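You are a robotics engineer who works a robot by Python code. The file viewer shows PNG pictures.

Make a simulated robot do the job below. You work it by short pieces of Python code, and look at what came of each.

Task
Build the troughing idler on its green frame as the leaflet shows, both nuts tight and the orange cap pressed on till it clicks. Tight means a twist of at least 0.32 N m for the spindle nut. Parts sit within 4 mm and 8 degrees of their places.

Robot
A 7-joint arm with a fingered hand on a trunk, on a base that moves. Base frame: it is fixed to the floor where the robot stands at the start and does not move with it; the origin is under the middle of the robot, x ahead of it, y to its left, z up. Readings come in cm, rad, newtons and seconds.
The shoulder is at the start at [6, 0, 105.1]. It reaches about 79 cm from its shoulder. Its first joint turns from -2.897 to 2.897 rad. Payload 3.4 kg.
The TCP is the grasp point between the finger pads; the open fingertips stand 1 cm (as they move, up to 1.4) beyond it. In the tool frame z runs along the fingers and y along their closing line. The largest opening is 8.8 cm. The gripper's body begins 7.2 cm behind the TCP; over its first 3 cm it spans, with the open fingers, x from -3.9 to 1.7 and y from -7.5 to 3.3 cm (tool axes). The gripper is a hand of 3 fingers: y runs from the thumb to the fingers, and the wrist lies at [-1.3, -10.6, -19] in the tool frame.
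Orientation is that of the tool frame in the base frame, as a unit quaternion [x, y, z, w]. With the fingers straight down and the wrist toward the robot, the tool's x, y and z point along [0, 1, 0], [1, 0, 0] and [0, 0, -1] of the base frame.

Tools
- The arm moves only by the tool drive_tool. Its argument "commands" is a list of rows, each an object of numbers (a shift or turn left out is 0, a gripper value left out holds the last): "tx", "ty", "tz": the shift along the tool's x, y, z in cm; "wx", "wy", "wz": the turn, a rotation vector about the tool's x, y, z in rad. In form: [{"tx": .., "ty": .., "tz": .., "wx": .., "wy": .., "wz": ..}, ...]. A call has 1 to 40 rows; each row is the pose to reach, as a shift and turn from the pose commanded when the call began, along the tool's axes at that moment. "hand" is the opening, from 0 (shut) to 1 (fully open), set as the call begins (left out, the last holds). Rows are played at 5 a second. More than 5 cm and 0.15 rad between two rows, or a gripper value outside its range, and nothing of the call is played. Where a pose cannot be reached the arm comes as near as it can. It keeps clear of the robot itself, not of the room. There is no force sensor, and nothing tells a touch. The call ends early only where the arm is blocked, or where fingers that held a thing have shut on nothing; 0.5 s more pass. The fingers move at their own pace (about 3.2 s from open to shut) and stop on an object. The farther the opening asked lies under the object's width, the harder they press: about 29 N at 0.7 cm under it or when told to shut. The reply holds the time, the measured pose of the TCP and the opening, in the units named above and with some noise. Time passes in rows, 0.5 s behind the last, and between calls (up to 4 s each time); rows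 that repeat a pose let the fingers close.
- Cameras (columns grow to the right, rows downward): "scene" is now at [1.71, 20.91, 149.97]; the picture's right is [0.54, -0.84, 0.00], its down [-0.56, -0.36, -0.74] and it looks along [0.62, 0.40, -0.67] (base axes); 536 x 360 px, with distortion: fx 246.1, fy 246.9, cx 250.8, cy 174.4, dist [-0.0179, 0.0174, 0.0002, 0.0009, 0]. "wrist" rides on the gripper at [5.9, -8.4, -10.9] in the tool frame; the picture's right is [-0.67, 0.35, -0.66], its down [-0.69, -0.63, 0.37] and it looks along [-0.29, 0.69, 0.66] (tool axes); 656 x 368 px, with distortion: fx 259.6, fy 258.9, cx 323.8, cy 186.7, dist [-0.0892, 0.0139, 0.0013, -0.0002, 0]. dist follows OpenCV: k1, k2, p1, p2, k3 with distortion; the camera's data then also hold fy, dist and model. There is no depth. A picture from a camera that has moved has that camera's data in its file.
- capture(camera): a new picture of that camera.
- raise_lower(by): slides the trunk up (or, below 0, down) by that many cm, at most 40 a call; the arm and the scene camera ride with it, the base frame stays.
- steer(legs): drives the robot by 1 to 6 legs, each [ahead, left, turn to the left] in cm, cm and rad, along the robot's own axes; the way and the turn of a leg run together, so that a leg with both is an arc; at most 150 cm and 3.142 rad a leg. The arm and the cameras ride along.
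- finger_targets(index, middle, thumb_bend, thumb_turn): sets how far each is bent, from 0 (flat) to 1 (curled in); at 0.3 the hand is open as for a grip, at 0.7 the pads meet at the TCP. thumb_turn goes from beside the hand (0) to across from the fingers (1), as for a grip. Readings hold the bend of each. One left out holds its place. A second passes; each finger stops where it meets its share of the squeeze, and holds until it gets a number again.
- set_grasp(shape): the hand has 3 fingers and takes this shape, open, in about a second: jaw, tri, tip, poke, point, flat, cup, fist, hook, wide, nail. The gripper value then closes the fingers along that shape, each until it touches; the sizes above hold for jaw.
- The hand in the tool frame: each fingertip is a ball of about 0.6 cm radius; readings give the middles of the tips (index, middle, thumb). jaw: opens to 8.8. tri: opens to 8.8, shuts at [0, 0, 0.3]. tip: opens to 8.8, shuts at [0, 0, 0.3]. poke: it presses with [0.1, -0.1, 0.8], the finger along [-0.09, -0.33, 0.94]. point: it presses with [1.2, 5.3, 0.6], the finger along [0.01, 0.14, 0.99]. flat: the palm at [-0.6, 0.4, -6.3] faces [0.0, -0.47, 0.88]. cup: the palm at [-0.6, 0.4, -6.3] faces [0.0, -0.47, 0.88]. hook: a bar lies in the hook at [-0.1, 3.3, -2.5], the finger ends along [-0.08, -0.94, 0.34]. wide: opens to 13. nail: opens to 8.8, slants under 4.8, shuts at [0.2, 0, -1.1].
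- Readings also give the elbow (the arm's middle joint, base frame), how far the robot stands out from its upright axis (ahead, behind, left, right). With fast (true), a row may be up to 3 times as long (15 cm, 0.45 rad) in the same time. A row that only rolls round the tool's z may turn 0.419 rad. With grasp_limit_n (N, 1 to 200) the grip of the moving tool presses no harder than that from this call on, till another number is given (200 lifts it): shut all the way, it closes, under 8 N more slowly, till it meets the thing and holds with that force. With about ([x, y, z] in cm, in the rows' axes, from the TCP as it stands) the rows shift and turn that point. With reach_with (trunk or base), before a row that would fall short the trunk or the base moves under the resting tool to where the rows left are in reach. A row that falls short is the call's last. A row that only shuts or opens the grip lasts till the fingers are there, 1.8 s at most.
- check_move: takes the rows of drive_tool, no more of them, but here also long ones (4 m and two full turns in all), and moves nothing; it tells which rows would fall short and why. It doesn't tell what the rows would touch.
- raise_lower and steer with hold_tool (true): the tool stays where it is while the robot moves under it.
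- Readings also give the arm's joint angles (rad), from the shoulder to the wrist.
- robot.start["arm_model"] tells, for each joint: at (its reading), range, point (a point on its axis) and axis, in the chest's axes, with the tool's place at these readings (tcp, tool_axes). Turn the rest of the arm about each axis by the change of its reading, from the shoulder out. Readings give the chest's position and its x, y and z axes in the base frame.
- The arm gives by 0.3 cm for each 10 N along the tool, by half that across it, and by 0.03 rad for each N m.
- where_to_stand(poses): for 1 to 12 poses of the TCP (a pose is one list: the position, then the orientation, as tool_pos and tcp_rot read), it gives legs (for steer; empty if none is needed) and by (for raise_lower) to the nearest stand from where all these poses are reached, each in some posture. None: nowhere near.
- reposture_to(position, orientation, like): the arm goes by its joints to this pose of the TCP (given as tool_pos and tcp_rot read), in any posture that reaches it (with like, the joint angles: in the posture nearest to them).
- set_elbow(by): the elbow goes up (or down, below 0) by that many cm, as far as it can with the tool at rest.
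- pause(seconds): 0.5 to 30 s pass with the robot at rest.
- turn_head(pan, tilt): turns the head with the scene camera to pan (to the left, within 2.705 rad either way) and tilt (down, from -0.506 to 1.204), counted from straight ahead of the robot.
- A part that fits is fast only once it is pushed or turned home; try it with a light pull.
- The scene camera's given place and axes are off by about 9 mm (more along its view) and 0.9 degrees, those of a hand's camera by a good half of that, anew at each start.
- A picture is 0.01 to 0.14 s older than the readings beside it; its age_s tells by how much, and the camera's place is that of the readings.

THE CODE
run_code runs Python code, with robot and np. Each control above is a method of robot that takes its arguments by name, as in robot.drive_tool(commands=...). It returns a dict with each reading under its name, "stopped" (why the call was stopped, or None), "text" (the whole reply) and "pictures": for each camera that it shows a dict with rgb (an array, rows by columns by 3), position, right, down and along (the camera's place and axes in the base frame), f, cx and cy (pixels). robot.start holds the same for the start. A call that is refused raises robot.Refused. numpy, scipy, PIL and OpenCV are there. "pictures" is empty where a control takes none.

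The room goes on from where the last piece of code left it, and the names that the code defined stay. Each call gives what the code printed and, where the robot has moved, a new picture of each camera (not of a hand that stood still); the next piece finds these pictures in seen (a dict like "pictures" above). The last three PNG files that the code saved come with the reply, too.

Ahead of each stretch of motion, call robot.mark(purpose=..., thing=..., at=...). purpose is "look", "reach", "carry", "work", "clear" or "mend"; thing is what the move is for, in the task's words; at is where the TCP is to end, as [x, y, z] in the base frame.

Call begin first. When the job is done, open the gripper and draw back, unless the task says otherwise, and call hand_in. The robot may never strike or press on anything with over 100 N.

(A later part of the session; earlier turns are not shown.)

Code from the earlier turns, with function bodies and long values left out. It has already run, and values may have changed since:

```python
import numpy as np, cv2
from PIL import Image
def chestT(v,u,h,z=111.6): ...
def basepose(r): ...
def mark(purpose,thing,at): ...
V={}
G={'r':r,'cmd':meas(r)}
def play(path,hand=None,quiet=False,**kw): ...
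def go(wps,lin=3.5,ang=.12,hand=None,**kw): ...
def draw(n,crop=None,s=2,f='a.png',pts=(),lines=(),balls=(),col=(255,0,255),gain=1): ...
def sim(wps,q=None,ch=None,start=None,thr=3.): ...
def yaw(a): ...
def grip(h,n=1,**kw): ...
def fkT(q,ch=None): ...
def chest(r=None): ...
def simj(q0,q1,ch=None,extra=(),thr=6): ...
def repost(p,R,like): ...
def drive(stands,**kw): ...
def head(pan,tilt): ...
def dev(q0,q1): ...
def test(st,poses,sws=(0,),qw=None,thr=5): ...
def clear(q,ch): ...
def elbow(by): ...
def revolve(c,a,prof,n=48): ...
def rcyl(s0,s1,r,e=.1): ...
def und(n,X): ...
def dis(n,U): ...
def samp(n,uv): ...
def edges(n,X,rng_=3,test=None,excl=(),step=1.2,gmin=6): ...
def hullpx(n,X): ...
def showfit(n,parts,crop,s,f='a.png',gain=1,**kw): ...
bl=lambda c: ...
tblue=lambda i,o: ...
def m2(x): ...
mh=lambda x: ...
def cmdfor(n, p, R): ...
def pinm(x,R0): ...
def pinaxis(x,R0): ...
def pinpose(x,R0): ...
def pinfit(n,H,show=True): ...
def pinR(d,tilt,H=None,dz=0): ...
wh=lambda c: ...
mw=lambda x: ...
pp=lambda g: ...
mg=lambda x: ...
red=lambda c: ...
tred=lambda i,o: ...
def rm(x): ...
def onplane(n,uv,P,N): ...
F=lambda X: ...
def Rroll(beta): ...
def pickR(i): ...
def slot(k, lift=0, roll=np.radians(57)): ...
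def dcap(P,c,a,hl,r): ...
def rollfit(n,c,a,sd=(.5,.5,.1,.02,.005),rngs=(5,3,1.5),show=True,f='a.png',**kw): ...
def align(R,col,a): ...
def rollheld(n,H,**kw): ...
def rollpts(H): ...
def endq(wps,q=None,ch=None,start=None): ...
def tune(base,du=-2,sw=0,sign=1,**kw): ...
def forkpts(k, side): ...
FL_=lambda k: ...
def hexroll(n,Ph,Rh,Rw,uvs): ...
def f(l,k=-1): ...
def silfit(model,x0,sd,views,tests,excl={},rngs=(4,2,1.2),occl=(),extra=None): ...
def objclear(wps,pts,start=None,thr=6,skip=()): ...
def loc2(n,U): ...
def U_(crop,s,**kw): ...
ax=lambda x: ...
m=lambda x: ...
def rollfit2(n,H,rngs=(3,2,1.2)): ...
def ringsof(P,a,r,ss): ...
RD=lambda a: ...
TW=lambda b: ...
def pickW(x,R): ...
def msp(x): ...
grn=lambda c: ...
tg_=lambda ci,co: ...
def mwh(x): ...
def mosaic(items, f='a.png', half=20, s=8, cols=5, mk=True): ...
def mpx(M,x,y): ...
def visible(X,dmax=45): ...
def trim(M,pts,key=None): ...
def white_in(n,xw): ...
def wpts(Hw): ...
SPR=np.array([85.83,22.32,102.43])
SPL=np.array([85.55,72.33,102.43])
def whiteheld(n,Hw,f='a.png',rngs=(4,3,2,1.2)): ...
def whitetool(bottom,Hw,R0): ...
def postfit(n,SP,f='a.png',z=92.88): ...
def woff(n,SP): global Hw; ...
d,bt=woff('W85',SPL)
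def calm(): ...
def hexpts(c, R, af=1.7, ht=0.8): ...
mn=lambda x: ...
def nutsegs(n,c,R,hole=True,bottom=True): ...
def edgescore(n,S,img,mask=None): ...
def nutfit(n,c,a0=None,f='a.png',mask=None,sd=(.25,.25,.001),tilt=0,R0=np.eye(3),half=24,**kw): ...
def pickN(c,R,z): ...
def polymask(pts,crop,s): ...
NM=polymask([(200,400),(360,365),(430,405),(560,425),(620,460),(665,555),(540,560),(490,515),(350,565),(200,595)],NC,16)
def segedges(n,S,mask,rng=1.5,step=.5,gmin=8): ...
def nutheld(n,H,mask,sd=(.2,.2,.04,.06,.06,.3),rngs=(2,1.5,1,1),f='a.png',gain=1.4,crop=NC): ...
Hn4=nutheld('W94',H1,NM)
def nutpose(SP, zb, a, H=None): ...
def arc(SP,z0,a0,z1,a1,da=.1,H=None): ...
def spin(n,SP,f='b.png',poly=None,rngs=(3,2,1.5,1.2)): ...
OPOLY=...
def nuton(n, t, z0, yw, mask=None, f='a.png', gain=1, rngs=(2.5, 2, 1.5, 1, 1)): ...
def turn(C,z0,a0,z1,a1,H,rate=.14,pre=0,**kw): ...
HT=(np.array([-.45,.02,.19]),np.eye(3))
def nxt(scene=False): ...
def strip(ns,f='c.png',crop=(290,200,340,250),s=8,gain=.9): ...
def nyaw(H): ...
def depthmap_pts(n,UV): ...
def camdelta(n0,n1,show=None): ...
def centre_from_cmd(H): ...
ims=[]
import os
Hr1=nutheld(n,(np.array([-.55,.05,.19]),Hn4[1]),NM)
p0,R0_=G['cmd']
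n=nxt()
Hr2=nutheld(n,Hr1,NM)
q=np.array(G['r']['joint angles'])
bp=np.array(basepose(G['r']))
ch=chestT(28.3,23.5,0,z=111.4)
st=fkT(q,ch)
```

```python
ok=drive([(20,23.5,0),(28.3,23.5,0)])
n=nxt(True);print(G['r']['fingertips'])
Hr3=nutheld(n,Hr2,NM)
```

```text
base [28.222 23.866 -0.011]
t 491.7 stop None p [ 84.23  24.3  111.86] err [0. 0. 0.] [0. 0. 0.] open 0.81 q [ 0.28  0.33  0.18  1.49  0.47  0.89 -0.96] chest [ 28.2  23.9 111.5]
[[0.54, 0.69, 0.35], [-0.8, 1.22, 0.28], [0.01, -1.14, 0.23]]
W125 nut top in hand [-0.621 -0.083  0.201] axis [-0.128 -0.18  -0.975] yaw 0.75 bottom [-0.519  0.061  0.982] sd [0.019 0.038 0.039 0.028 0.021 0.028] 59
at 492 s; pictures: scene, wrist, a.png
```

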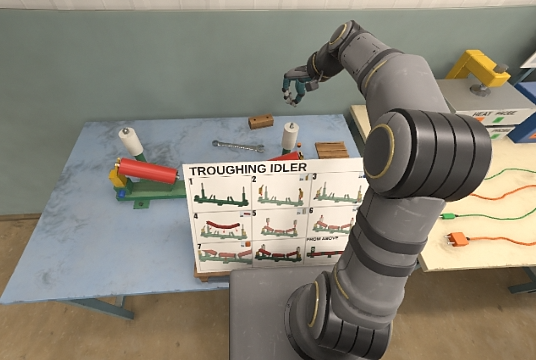

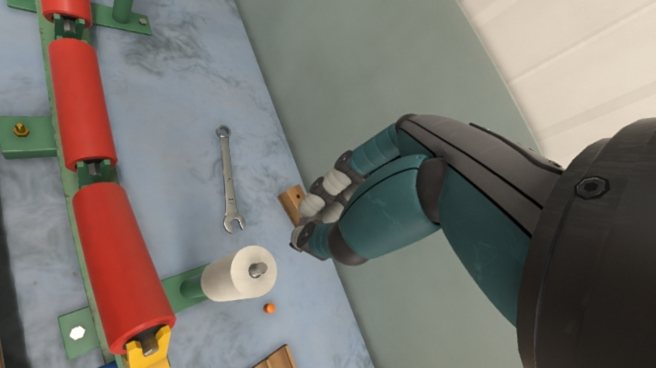

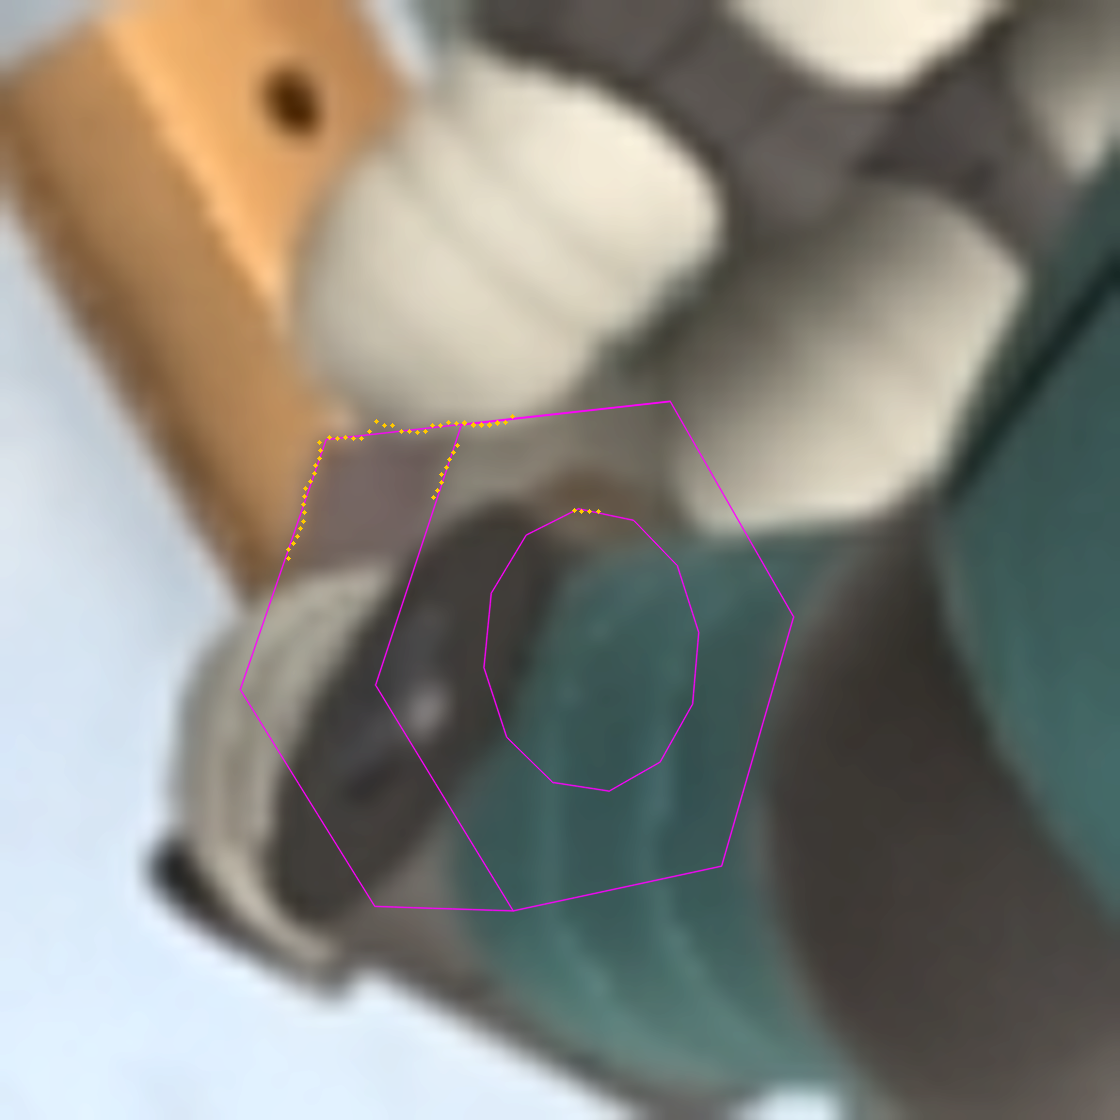

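```python
HR_=(np.array([-.57,.09,.19]),np.eye(3))
x,t=spin(n,SPR,f=None);print(x)
go([nutpose(SPR,103.9,1.5,HR_)],lin=2)
n=nxt();print(G['r']['fingertips'])
x,t=spin(n,SPR);print(x)
Hr4=nutheld(n,(np.array([-.58,.09,.19]),yaw(.78)@np.diag([1,-1,-1.])),NM,rngs=(1.5,1,1,1))
```

```text
x [ 85.775  22.331 101.11 ] 
 sd [0.015 0.005 0.028] n [('W125', 0, 184), ('W125', 1, 126)] med 0.17
W125 tip in hand [-2.39   0.156  9.353] tilt [-0.003 -0.003]
[ 85.775  22.331 101.11 ]
t 494.1 stop None p [ 85.28  22.25 104.92] err [ 0.02 -0.02  0.03] [-0.002  0.002 -0.004] open 0.8 q [ 0.37  0.87  0.31  0.9   0.41  1.48 -1.72] chest [ 28.2  23.9 111.5]
[[0.51, 0.89, 0.31], [-0.8, 1.22, 0.28], [0.01, -1.14, 0.23]]
x [ 85.803  22.271 101.162] 
 sd [0.007 0.008 0.019] n [('W126', 0, 195), ('W126', 1, 114)] med 0.19
W126 tip in hand [-0.483  0.091  2.341] tilt [ 0.004 -0.003]
[ 85.803  22.271 101.162]
W126 nut top in hand [-0.559  0.103  0.194] axis [ 0.022  0.02  -1.   ] yaw 0.83 bottom [-0.577  0.086  0.993] sd [0.019 0.038 0.04  0.051 0.02  0.062] 53
at 494 s; pictures: scene, wrist, b.png, a.png
```

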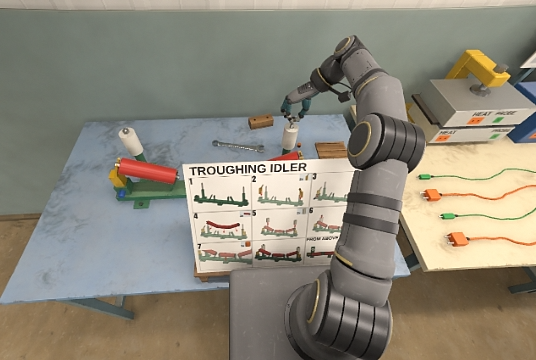

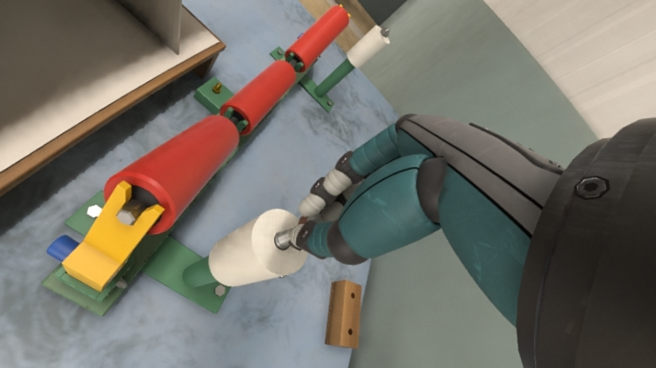

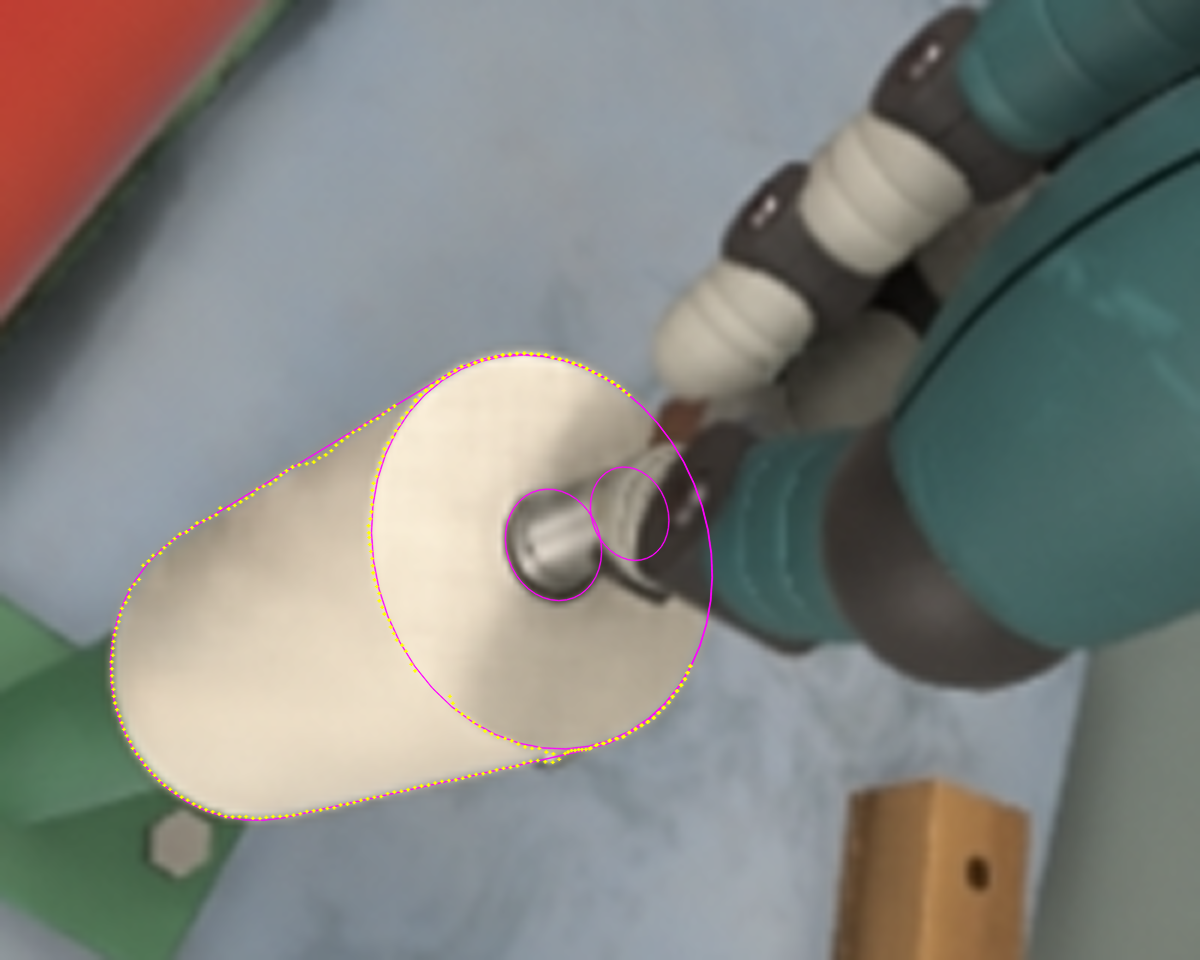

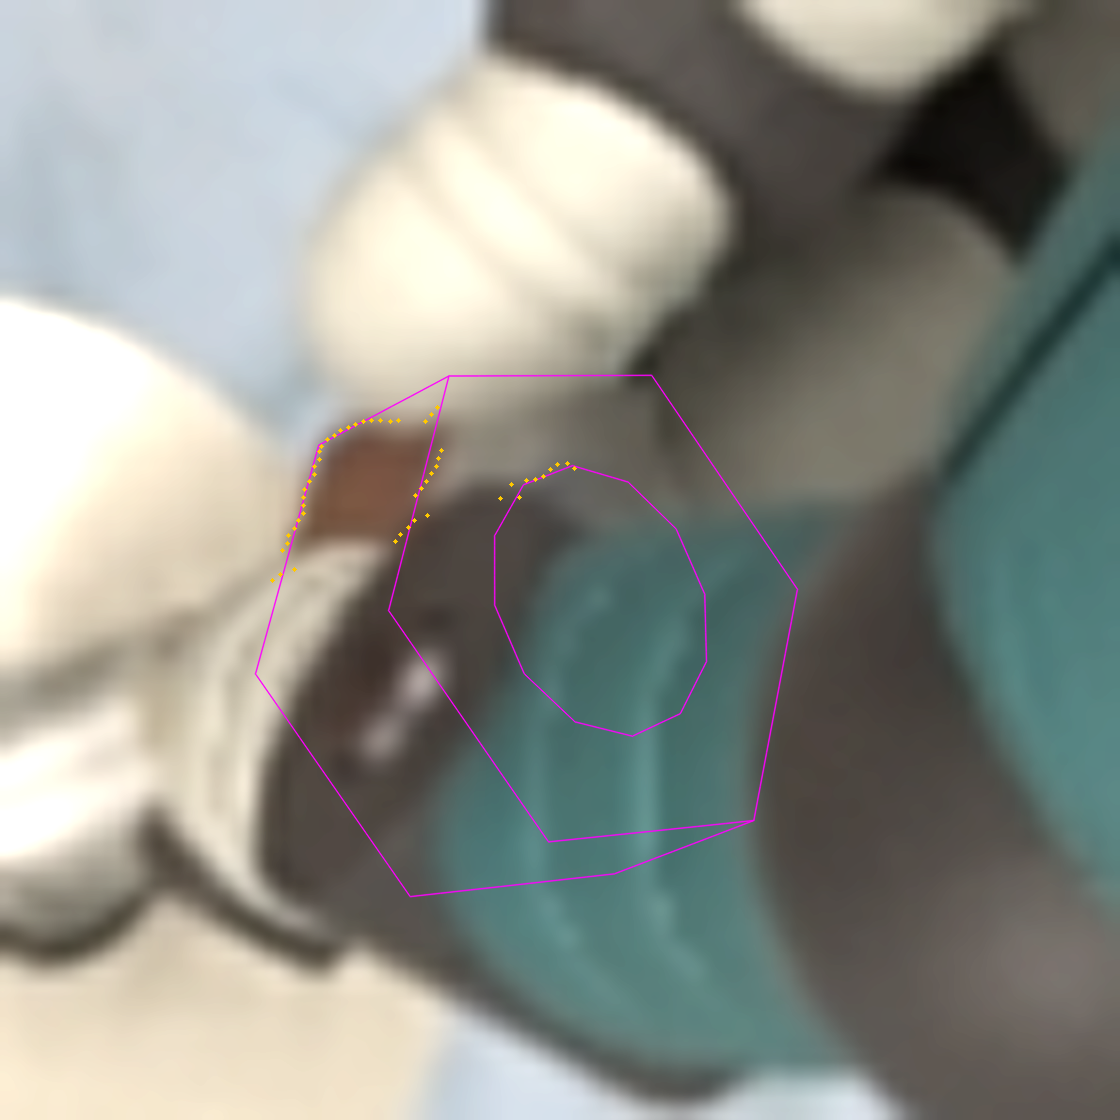

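```python
import io,contextlib
def quiet(f,*a,**k):
    with contextlib.redirect_stdout(io.StringIO()): return f(*a,**k)
for nn in ['W96','W97','W98','W99','W100','W103','W104','W109']:
    x_,t_=quiet(spin,nn,SPL,f=None);H_=quiet(nutheld,nn,Hn4,NM,f=None);print(nn,'tip',t_,'nutbottom',H_[0]-.8*H_[1][:,2],H_[1][:,2],V[nn]['cmd'][0])
p0,R0_=G['cmd'];d=np.array([.07,.01,1.2])
play([(p0+R0_@(d*[1,1,.5]),R0_),(p0+R0_@(d*[1,1,.9]),R0_),(p0+R0_@d,R0_)])
n=nxt();print(G['r']['fingertips'])
x,t=spin(n,SPR)
Hr5=nutheld(n,Hr4,NM,rngs=(1.5,1,1,1))
```

```text
Traceback (most recent call last):
  File "code188", line 5, in <module>
    x_,t_=quiet(spin,nn,SPL,f=None);H_=quiet(nutheld,nn,Hn4,NM,f=None);print(nn,'tip',t_,'nutbottom',H_[0]-.8*H_[1][:,2],H_[1][:,2],V[nn]['cmd'][0])
          ~~~~~^^^^^^^^^^^^^^^^^^^^
TypeError: quiet() got multiple values for argument 'f'
at 494 s; pictures: none, as the robot has not moved
```

```python
def hush(fn_,*a,**k):
    with contextlib.redirect_stdout(io.StringIO()): return fn_(*a,**k)
for nn in ['W96','W97','W98','W99','W100','W103','W104','W109']:
    x_,t_=hush(spin,nn,SPL,f=None);H_=hush(nutheld,nn,Hn4,NM,f=None);print(nn,'tip',t_,'nutbottom',H_[0]-.8*H_[1][:,2],H_[1][:,2],V[nn]['cmd'][0])
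p0,R0_=G['cmd'];d=np.array([.07,.01,1.2])
play([(p0+R0_@(d*[1,1,.5]),R0_),(p0+R0_@(d*[1,1,.9]),R0_),(p0+R0_@d,R0_)])
n=nxt();print(G['r']['fingertips'])
x,t=spin(n,SPR)
Hr5=nutheld(n,Hr4,NM,rngs=(1.5,1,1,1))
```

```text
W96 tip [-0.257 -0.06   2.257] nutbottom [-0.448 -0.003  0.991] [ 0.013  0.053 -0.999] [ 85.213  72.133 104.89 ]
W97 tip [-0.479  0.055  1.284] nutbottom [-0.443 -0.014  0.991] [ 0.018  0.045 -0.999] [ 85.097  71.995 103.81 ]
W98 tip [-0.509  0.044  0.967] nutbottom [-0.481 -0.007  0.987] [ 0.037  0.038 -0.999] [ 85.104  72.023 103.31 ]
W99 tip [-0.545  0.059  0.904] nutbottom [-0.439  0.039  0.988] [ 0.032  0.074 -0.997] [ 85.233  72.702 103.28 ]
W100 tip [-0.358 -0.011  0.713] nutbottom [-0.435 -0.023  0.99 ] [-0.023  0.019 -1.   ] [ 85.933  72.092 103.2  ]
W103 tip [-0.526 -0.011  0.075] nutbottom [-0.269 -0.154  0.984] [-0.128  0.067 -0.989] [ 85.12   72.055 102.45 ]
W104 tip [-0.422  0.018 -0.171] nutbottom [-0.061 -0.204  0.944] [-0.329  0.08  -0.941] [ 85.897  72.09  102.25 ]
W109 tip [-0.421  0.178 -0.387] nutbottom [-0.27  -0.097  0.967] [-0.113  0.125 -0.986] [ 85.957  72.09  102.05 ]
t 494.9 stop None p [ 85.2   22.2  103.96] err [ 0.01 -0.09  0.27] [-0.002  0.002 -0.004] open 0.8 q [ 0.37  0.87  0.31  0.93  0.41  1.45 -1.74] chest [ 28.2  23.9 111.5]
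[[0.51, 0.89, 0.31], [-0.8, 1.22, 0.28], [0.01, -1.14, 0.23]]
x [ 85.738  22.313 100.999] 
 sd [0.007 0.009 0.02 ] n [('W127', 0, 188), ('W127', 1, 102)] med 0.17
W127 tip in hand [-0.532  0.162  1.348] tilt [ 0.004 -0.003]
W127 nut top in hand [-0.557  0.072  0.201] axis [-0.023  0.129 -0.991] yaw 1.01 bottom [-0.539 -0.031  0.994] sd [0.019 0.041 0.04  0.068 0.02  0.058] 54
at 495 s; pictures: scene, wrist, b.png, a.png
```

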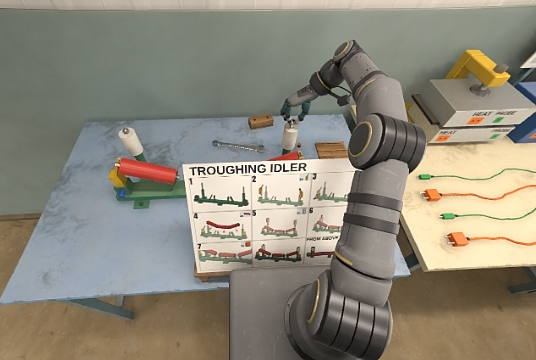

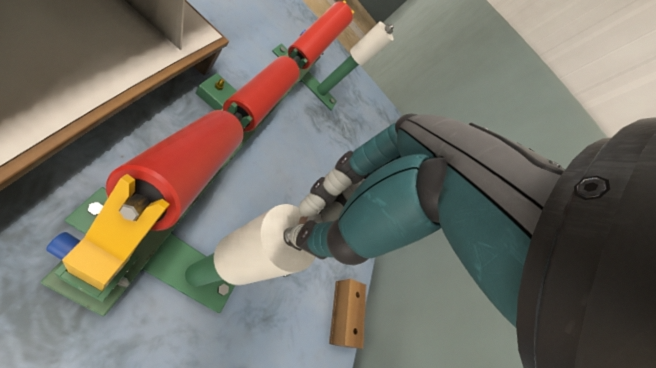

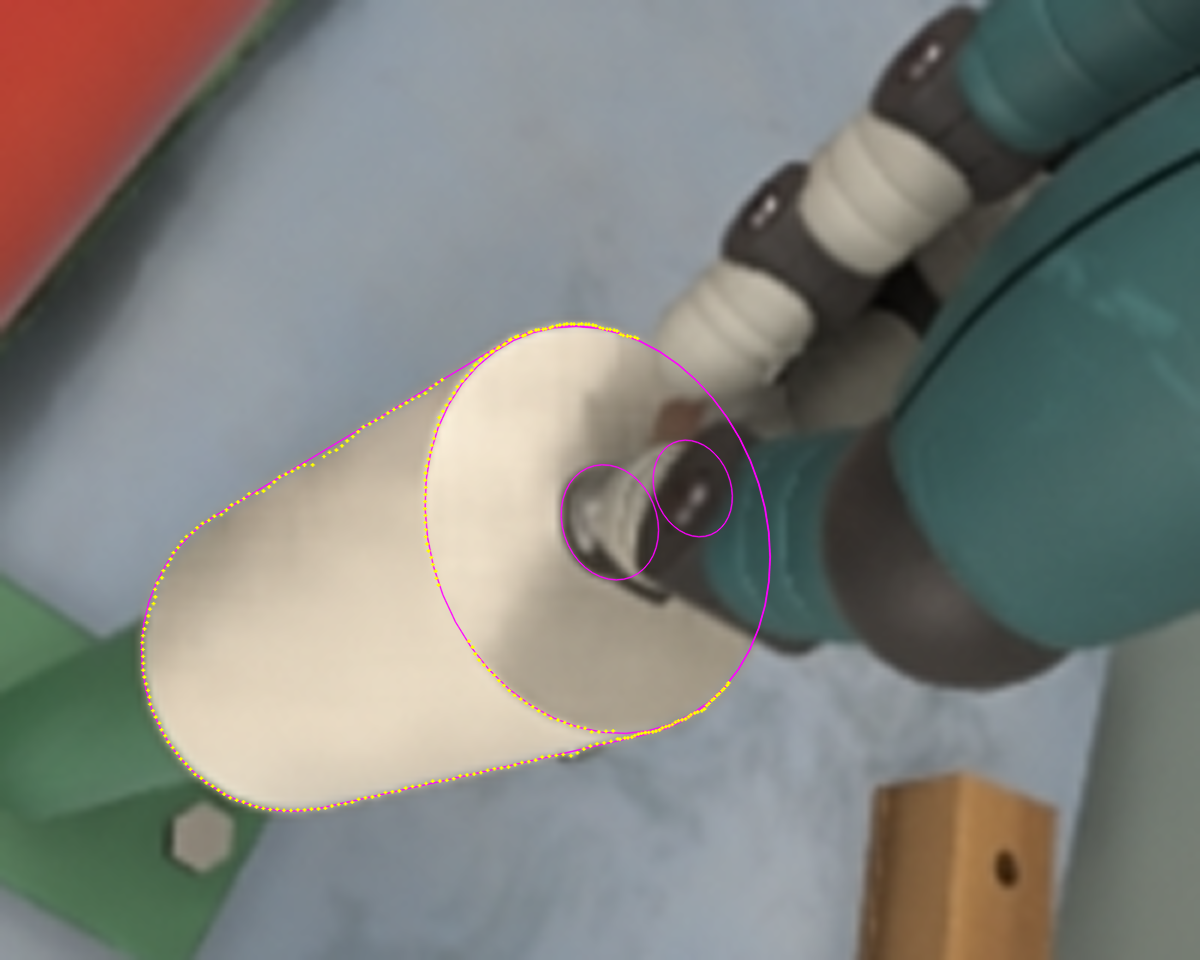

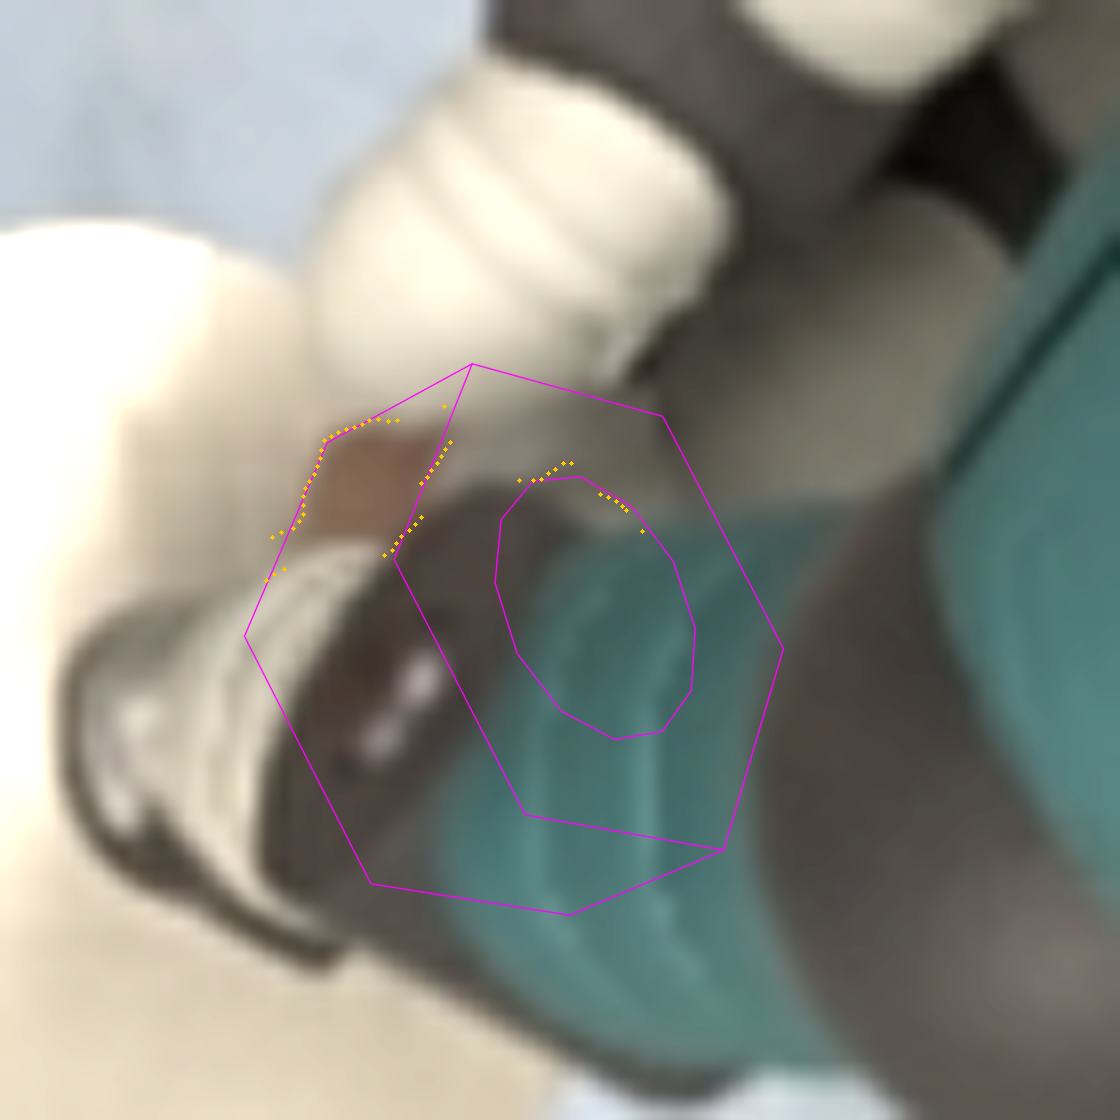

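```python
p0,R0_=G['cmd'];d=np.array([-.02,.11,.65])
play([(p0+R0_@(d*[1,1,.2]),R0_),(p0+R0_@(d*[1,1,.5]),R0_),(p0+R0_@(d*[1,1,.8]),R0_),(p0+R0_@d,R0_)])
n=nxt();print(G['r']['fingertips'])
x,t=spin(n,SPR)
Hr6=nutheld(n,Hr4,NM,rngs=(1.5,1,1,1));camdelta('W127',n)
```

```text
t 496.0 stop None p [ 85.17  22.35 103.24] err [-0.04 -0.05  0.2 ] [-0.002  0.002 -0.004] open 0.8 q [ 0.37  0.87  0.31  0.94  0.41  1.43 -1.74] chest [ 28.2  23.9 111.5]
[[0.51, 0.89, 0.31], [-0.8, 1.22, 0.28], [0.01, -1.14, 0.23]]
x [ 85.837  22.414 101.12 ] 
 sd [0.007 0.009 0.021] n [('W128', 0, 189), ('W128', 1, 102)] med 0.20
W128 tip in hand [-0.519  0.058  0.693] tilt [ 0.002 -0.002]
W128 nut top in hand [-0.542  0.106  0.194] axis [-0.005  0.027 -1.   ] yaw 0.90 bottom [-0.538  0.085  0.994] sd [0.019 0.035 0.039 0.051 0.024 0.05 ] 52
W127 -> W128 shift [-0.02   0.12   0.685] turn mrad [-0.2 -0.4  0.1] sd [0.1 0.2 0.1] 166 med 0.17 dq mrad [ -2.   5.   0.  14.   0. -18.  -9.]
at 496 s; pictures: scene, wrist, b.png, a.png
```

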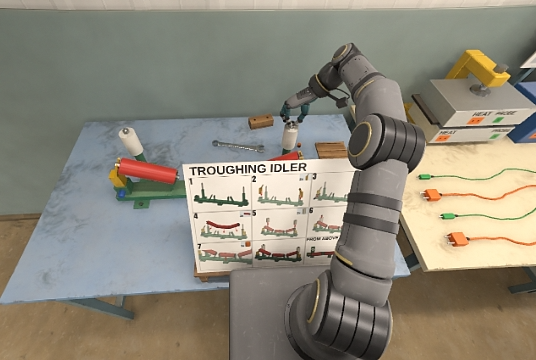

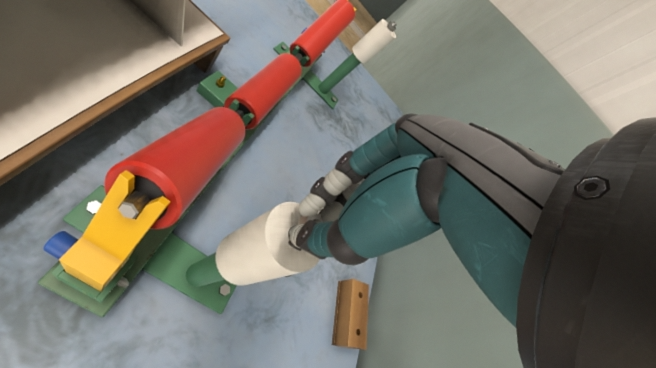

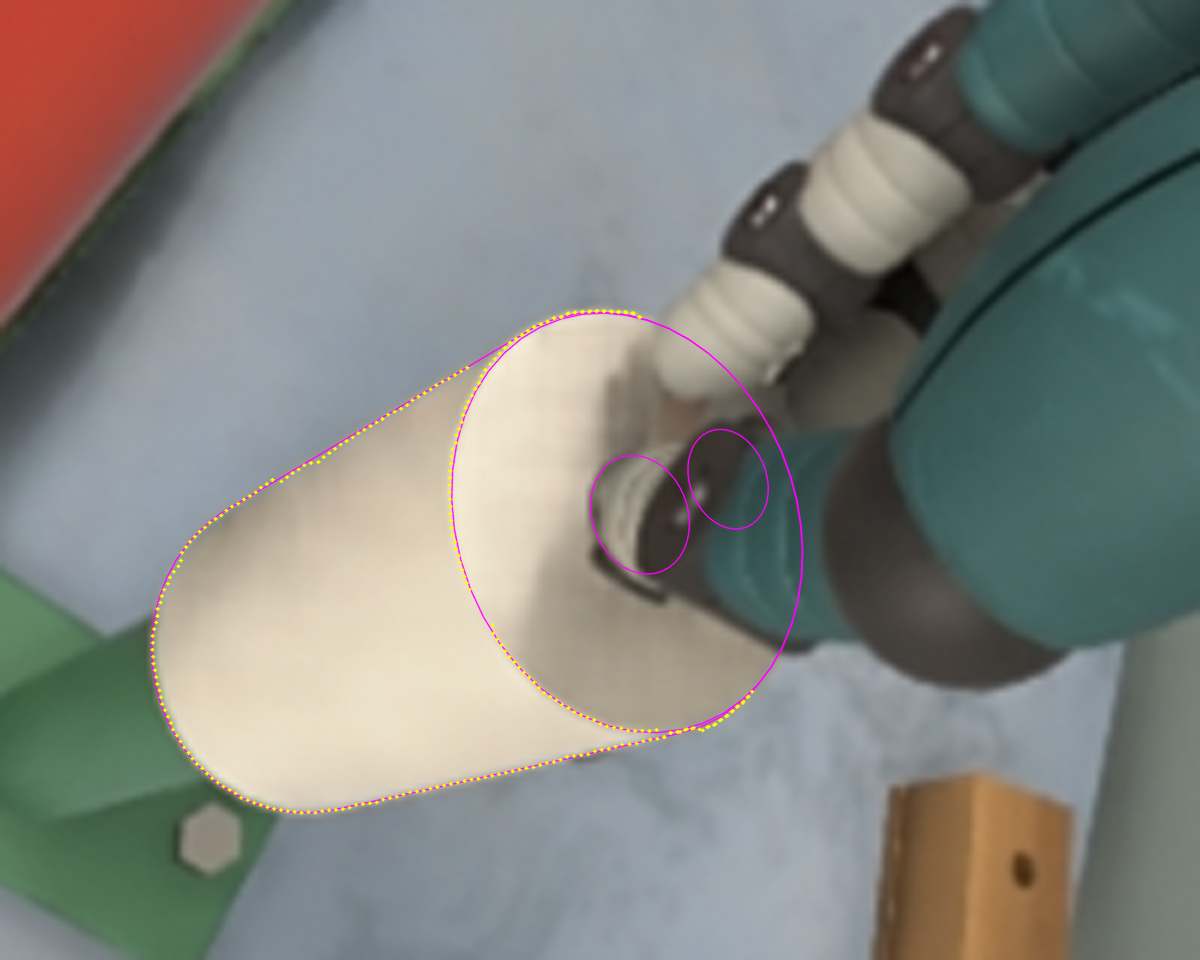

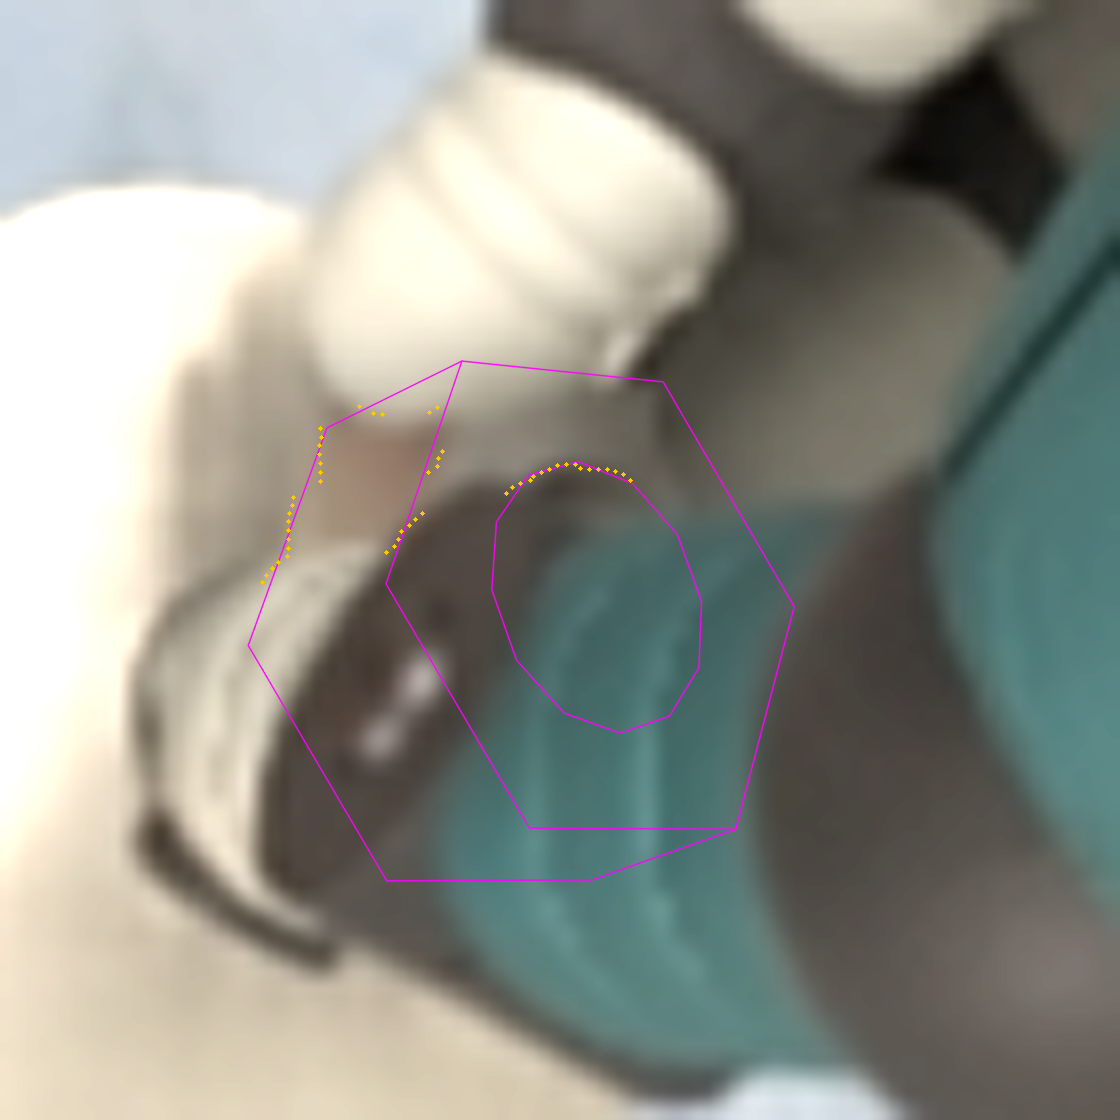

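```python
p0,R0_=G['cmd'];H1=(np.array([-.52,.06,.19]),np.eye(3));CR=(p0+R0_@H1[0])[:2];print(CR,p0)
play([nutpose(CR,101.9,1.5,H1),nutpose(CR,101.72,1.5,H1),nutpose(CR,101.63,1.5,H1)])
n=nxt();print(G['r']['fingertips']);x,t=spin(n,SPR,f=None)
mark('work','second nut',nutpose(CR,101.1,-1.64,HT)[0])
turn(CR,101.63,1.5,101.58,-1.64,H1,.145)
n=nxt();print(G['r']['fingertips']);x,t=spin(n,SPR)
Hr7=nutheld(n,Hr4,NM,rngs=(1.5,1,1,1))
```

```text
[85.737 22.417] [ 85.214  22.394 103.04 ]
t 497.0 stop None p [ 85.16  22.39 102.7 ] err [-0.06 -0.    0.08] [-0.001  0.004 -0.004] open 0.87 q [ 0.38  0.88  0.31  0.96  0.41  1.42 -1.75] chest [ 28.2  23.9 111.5]
[[0.51, 0.89, 0.31], [-0.91, 1.32, 0.36], [0.03, -1.02, 0.24]]
x [ 85.703  22.249 101.011] 
 sd [0.008 0.009 0.022] n [('W129', 0, 189), ('W129', 1, 93)] med 0.18
W129 tip in hand [-0.58   0.054  0.274] tilt [ 0.003 -0.003]
t 502.3 stop None p [ 86.24  22.34 102.75] err [-0.02 -0.1   0.18] [-0.006 -0.007 -0.005] open 0.9 q [-0.64  1.01 -0.94  1.01  0.11  1.41  1.61] chest [ 28.3  23.7 111.5]
[[0.51, 0.89, 0.31], [-0.94, 1.19, 0.32], [-0.04, -1.12, 0.2]]
x [ 85.83   22.24  100.922] 
 sd [0.008 0.009 0.022] n [('W130', 0, 190), ('W130', 1, 98)] med 0.19
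W130 tip in hand [-0.533  0.137  0.215] tilt [0.005 0.003]
W130 nut top in hand [-0.567 -0.004  0.201] axis [-0.058 -0.13  -0.99 ] yaw 0.70 bottom [-0.52   0.1    0.993] sd [0.019 0.035 0.04  0.045 0.022 0.032] 65
at 502 s; pictures: scene, wrist, b.png, a.png
```

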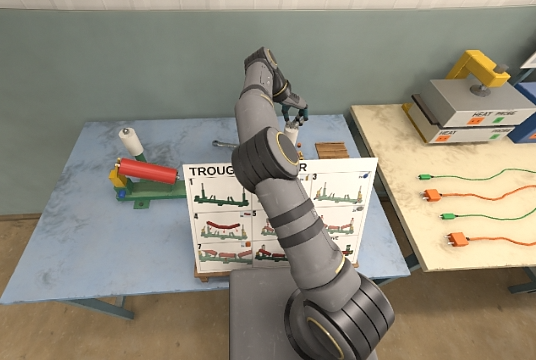

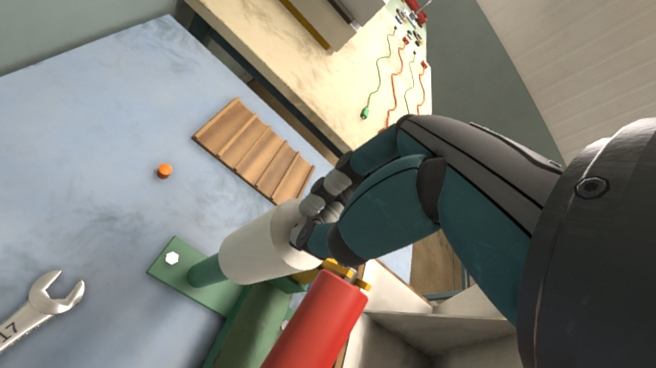

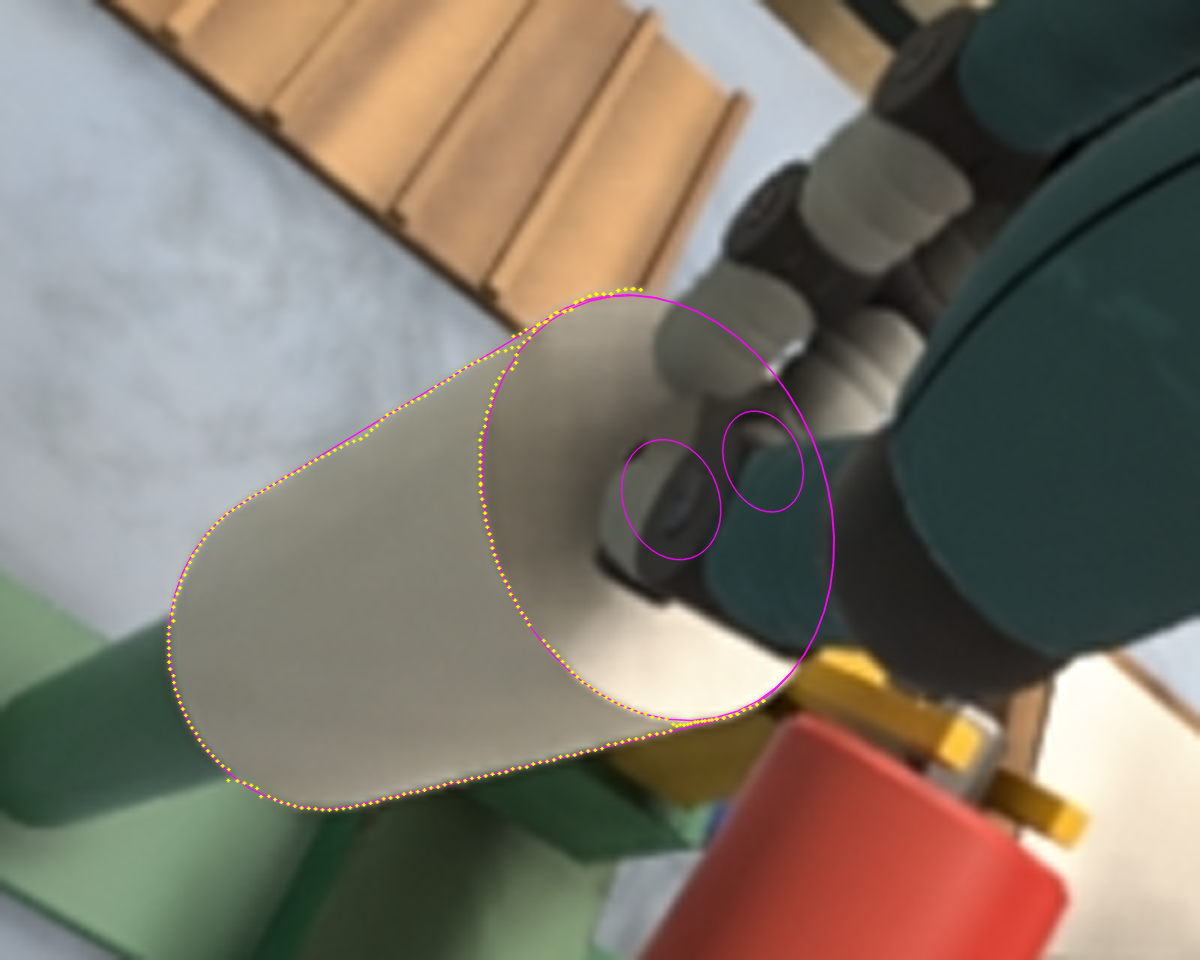

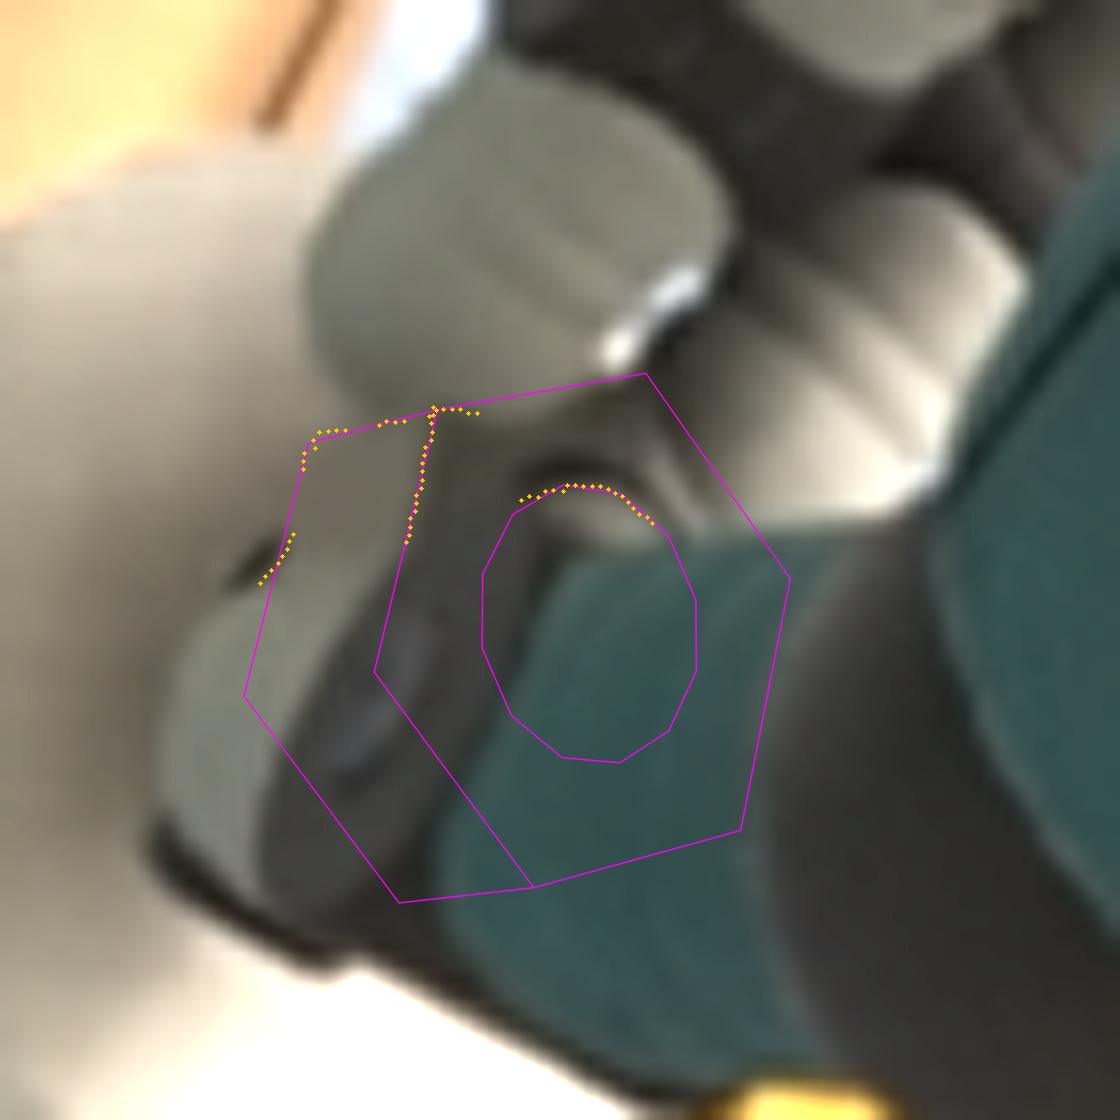

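```python
def nutdepth(dz0,SP=SPR,yw=.7,f='a.png'):
    n=nxt();x,t=hush(spin,n,SP,f=None,poly=OPOLY);H,dz=hush(nuton,n,t,t[2]+dz0,yw,f=f,gain=1.3)
    print(n,'tip',t,'dz %.2f'%dz,'nyaw %.2f'%nyaw(H));return n,t,H,dz
grip(.29)
nutdepth(0.)
turn(CR,101.58,-1.64,101.42,1.5,HT,.145)
nutdepth(0.,f='b.png')
```

```text
t 503.7 stop None p [ 86.15  22.46 102.6 ] err [-0.11  0.02  0.03] [-0.003 -0.004 -0.003] open 2.27 q [-0.64  1.01 -0.94  1.02  0.11  1.41  1.61] chest [ 28.2  23.7 111.5]
W131 tip [-0.429  0.128  0.134] dz -0.03 nyaw 0.72
t 509.1 stop None p [ 85.32  22.37 102.55] err [ 0.03 -0.06  0.14] [0.    0.002 0.001] open 2.27 q [ 0.39  0.89  0.34  0.95  0.38  1.42 -1.75] chest [ 28.3  23.9 111.5]
W132 tip [-0.486  0.07  -0.015] dz -0.04 nyaw 0.82
at 509 s; pictures: scene, wrist, a.png, b.png
```

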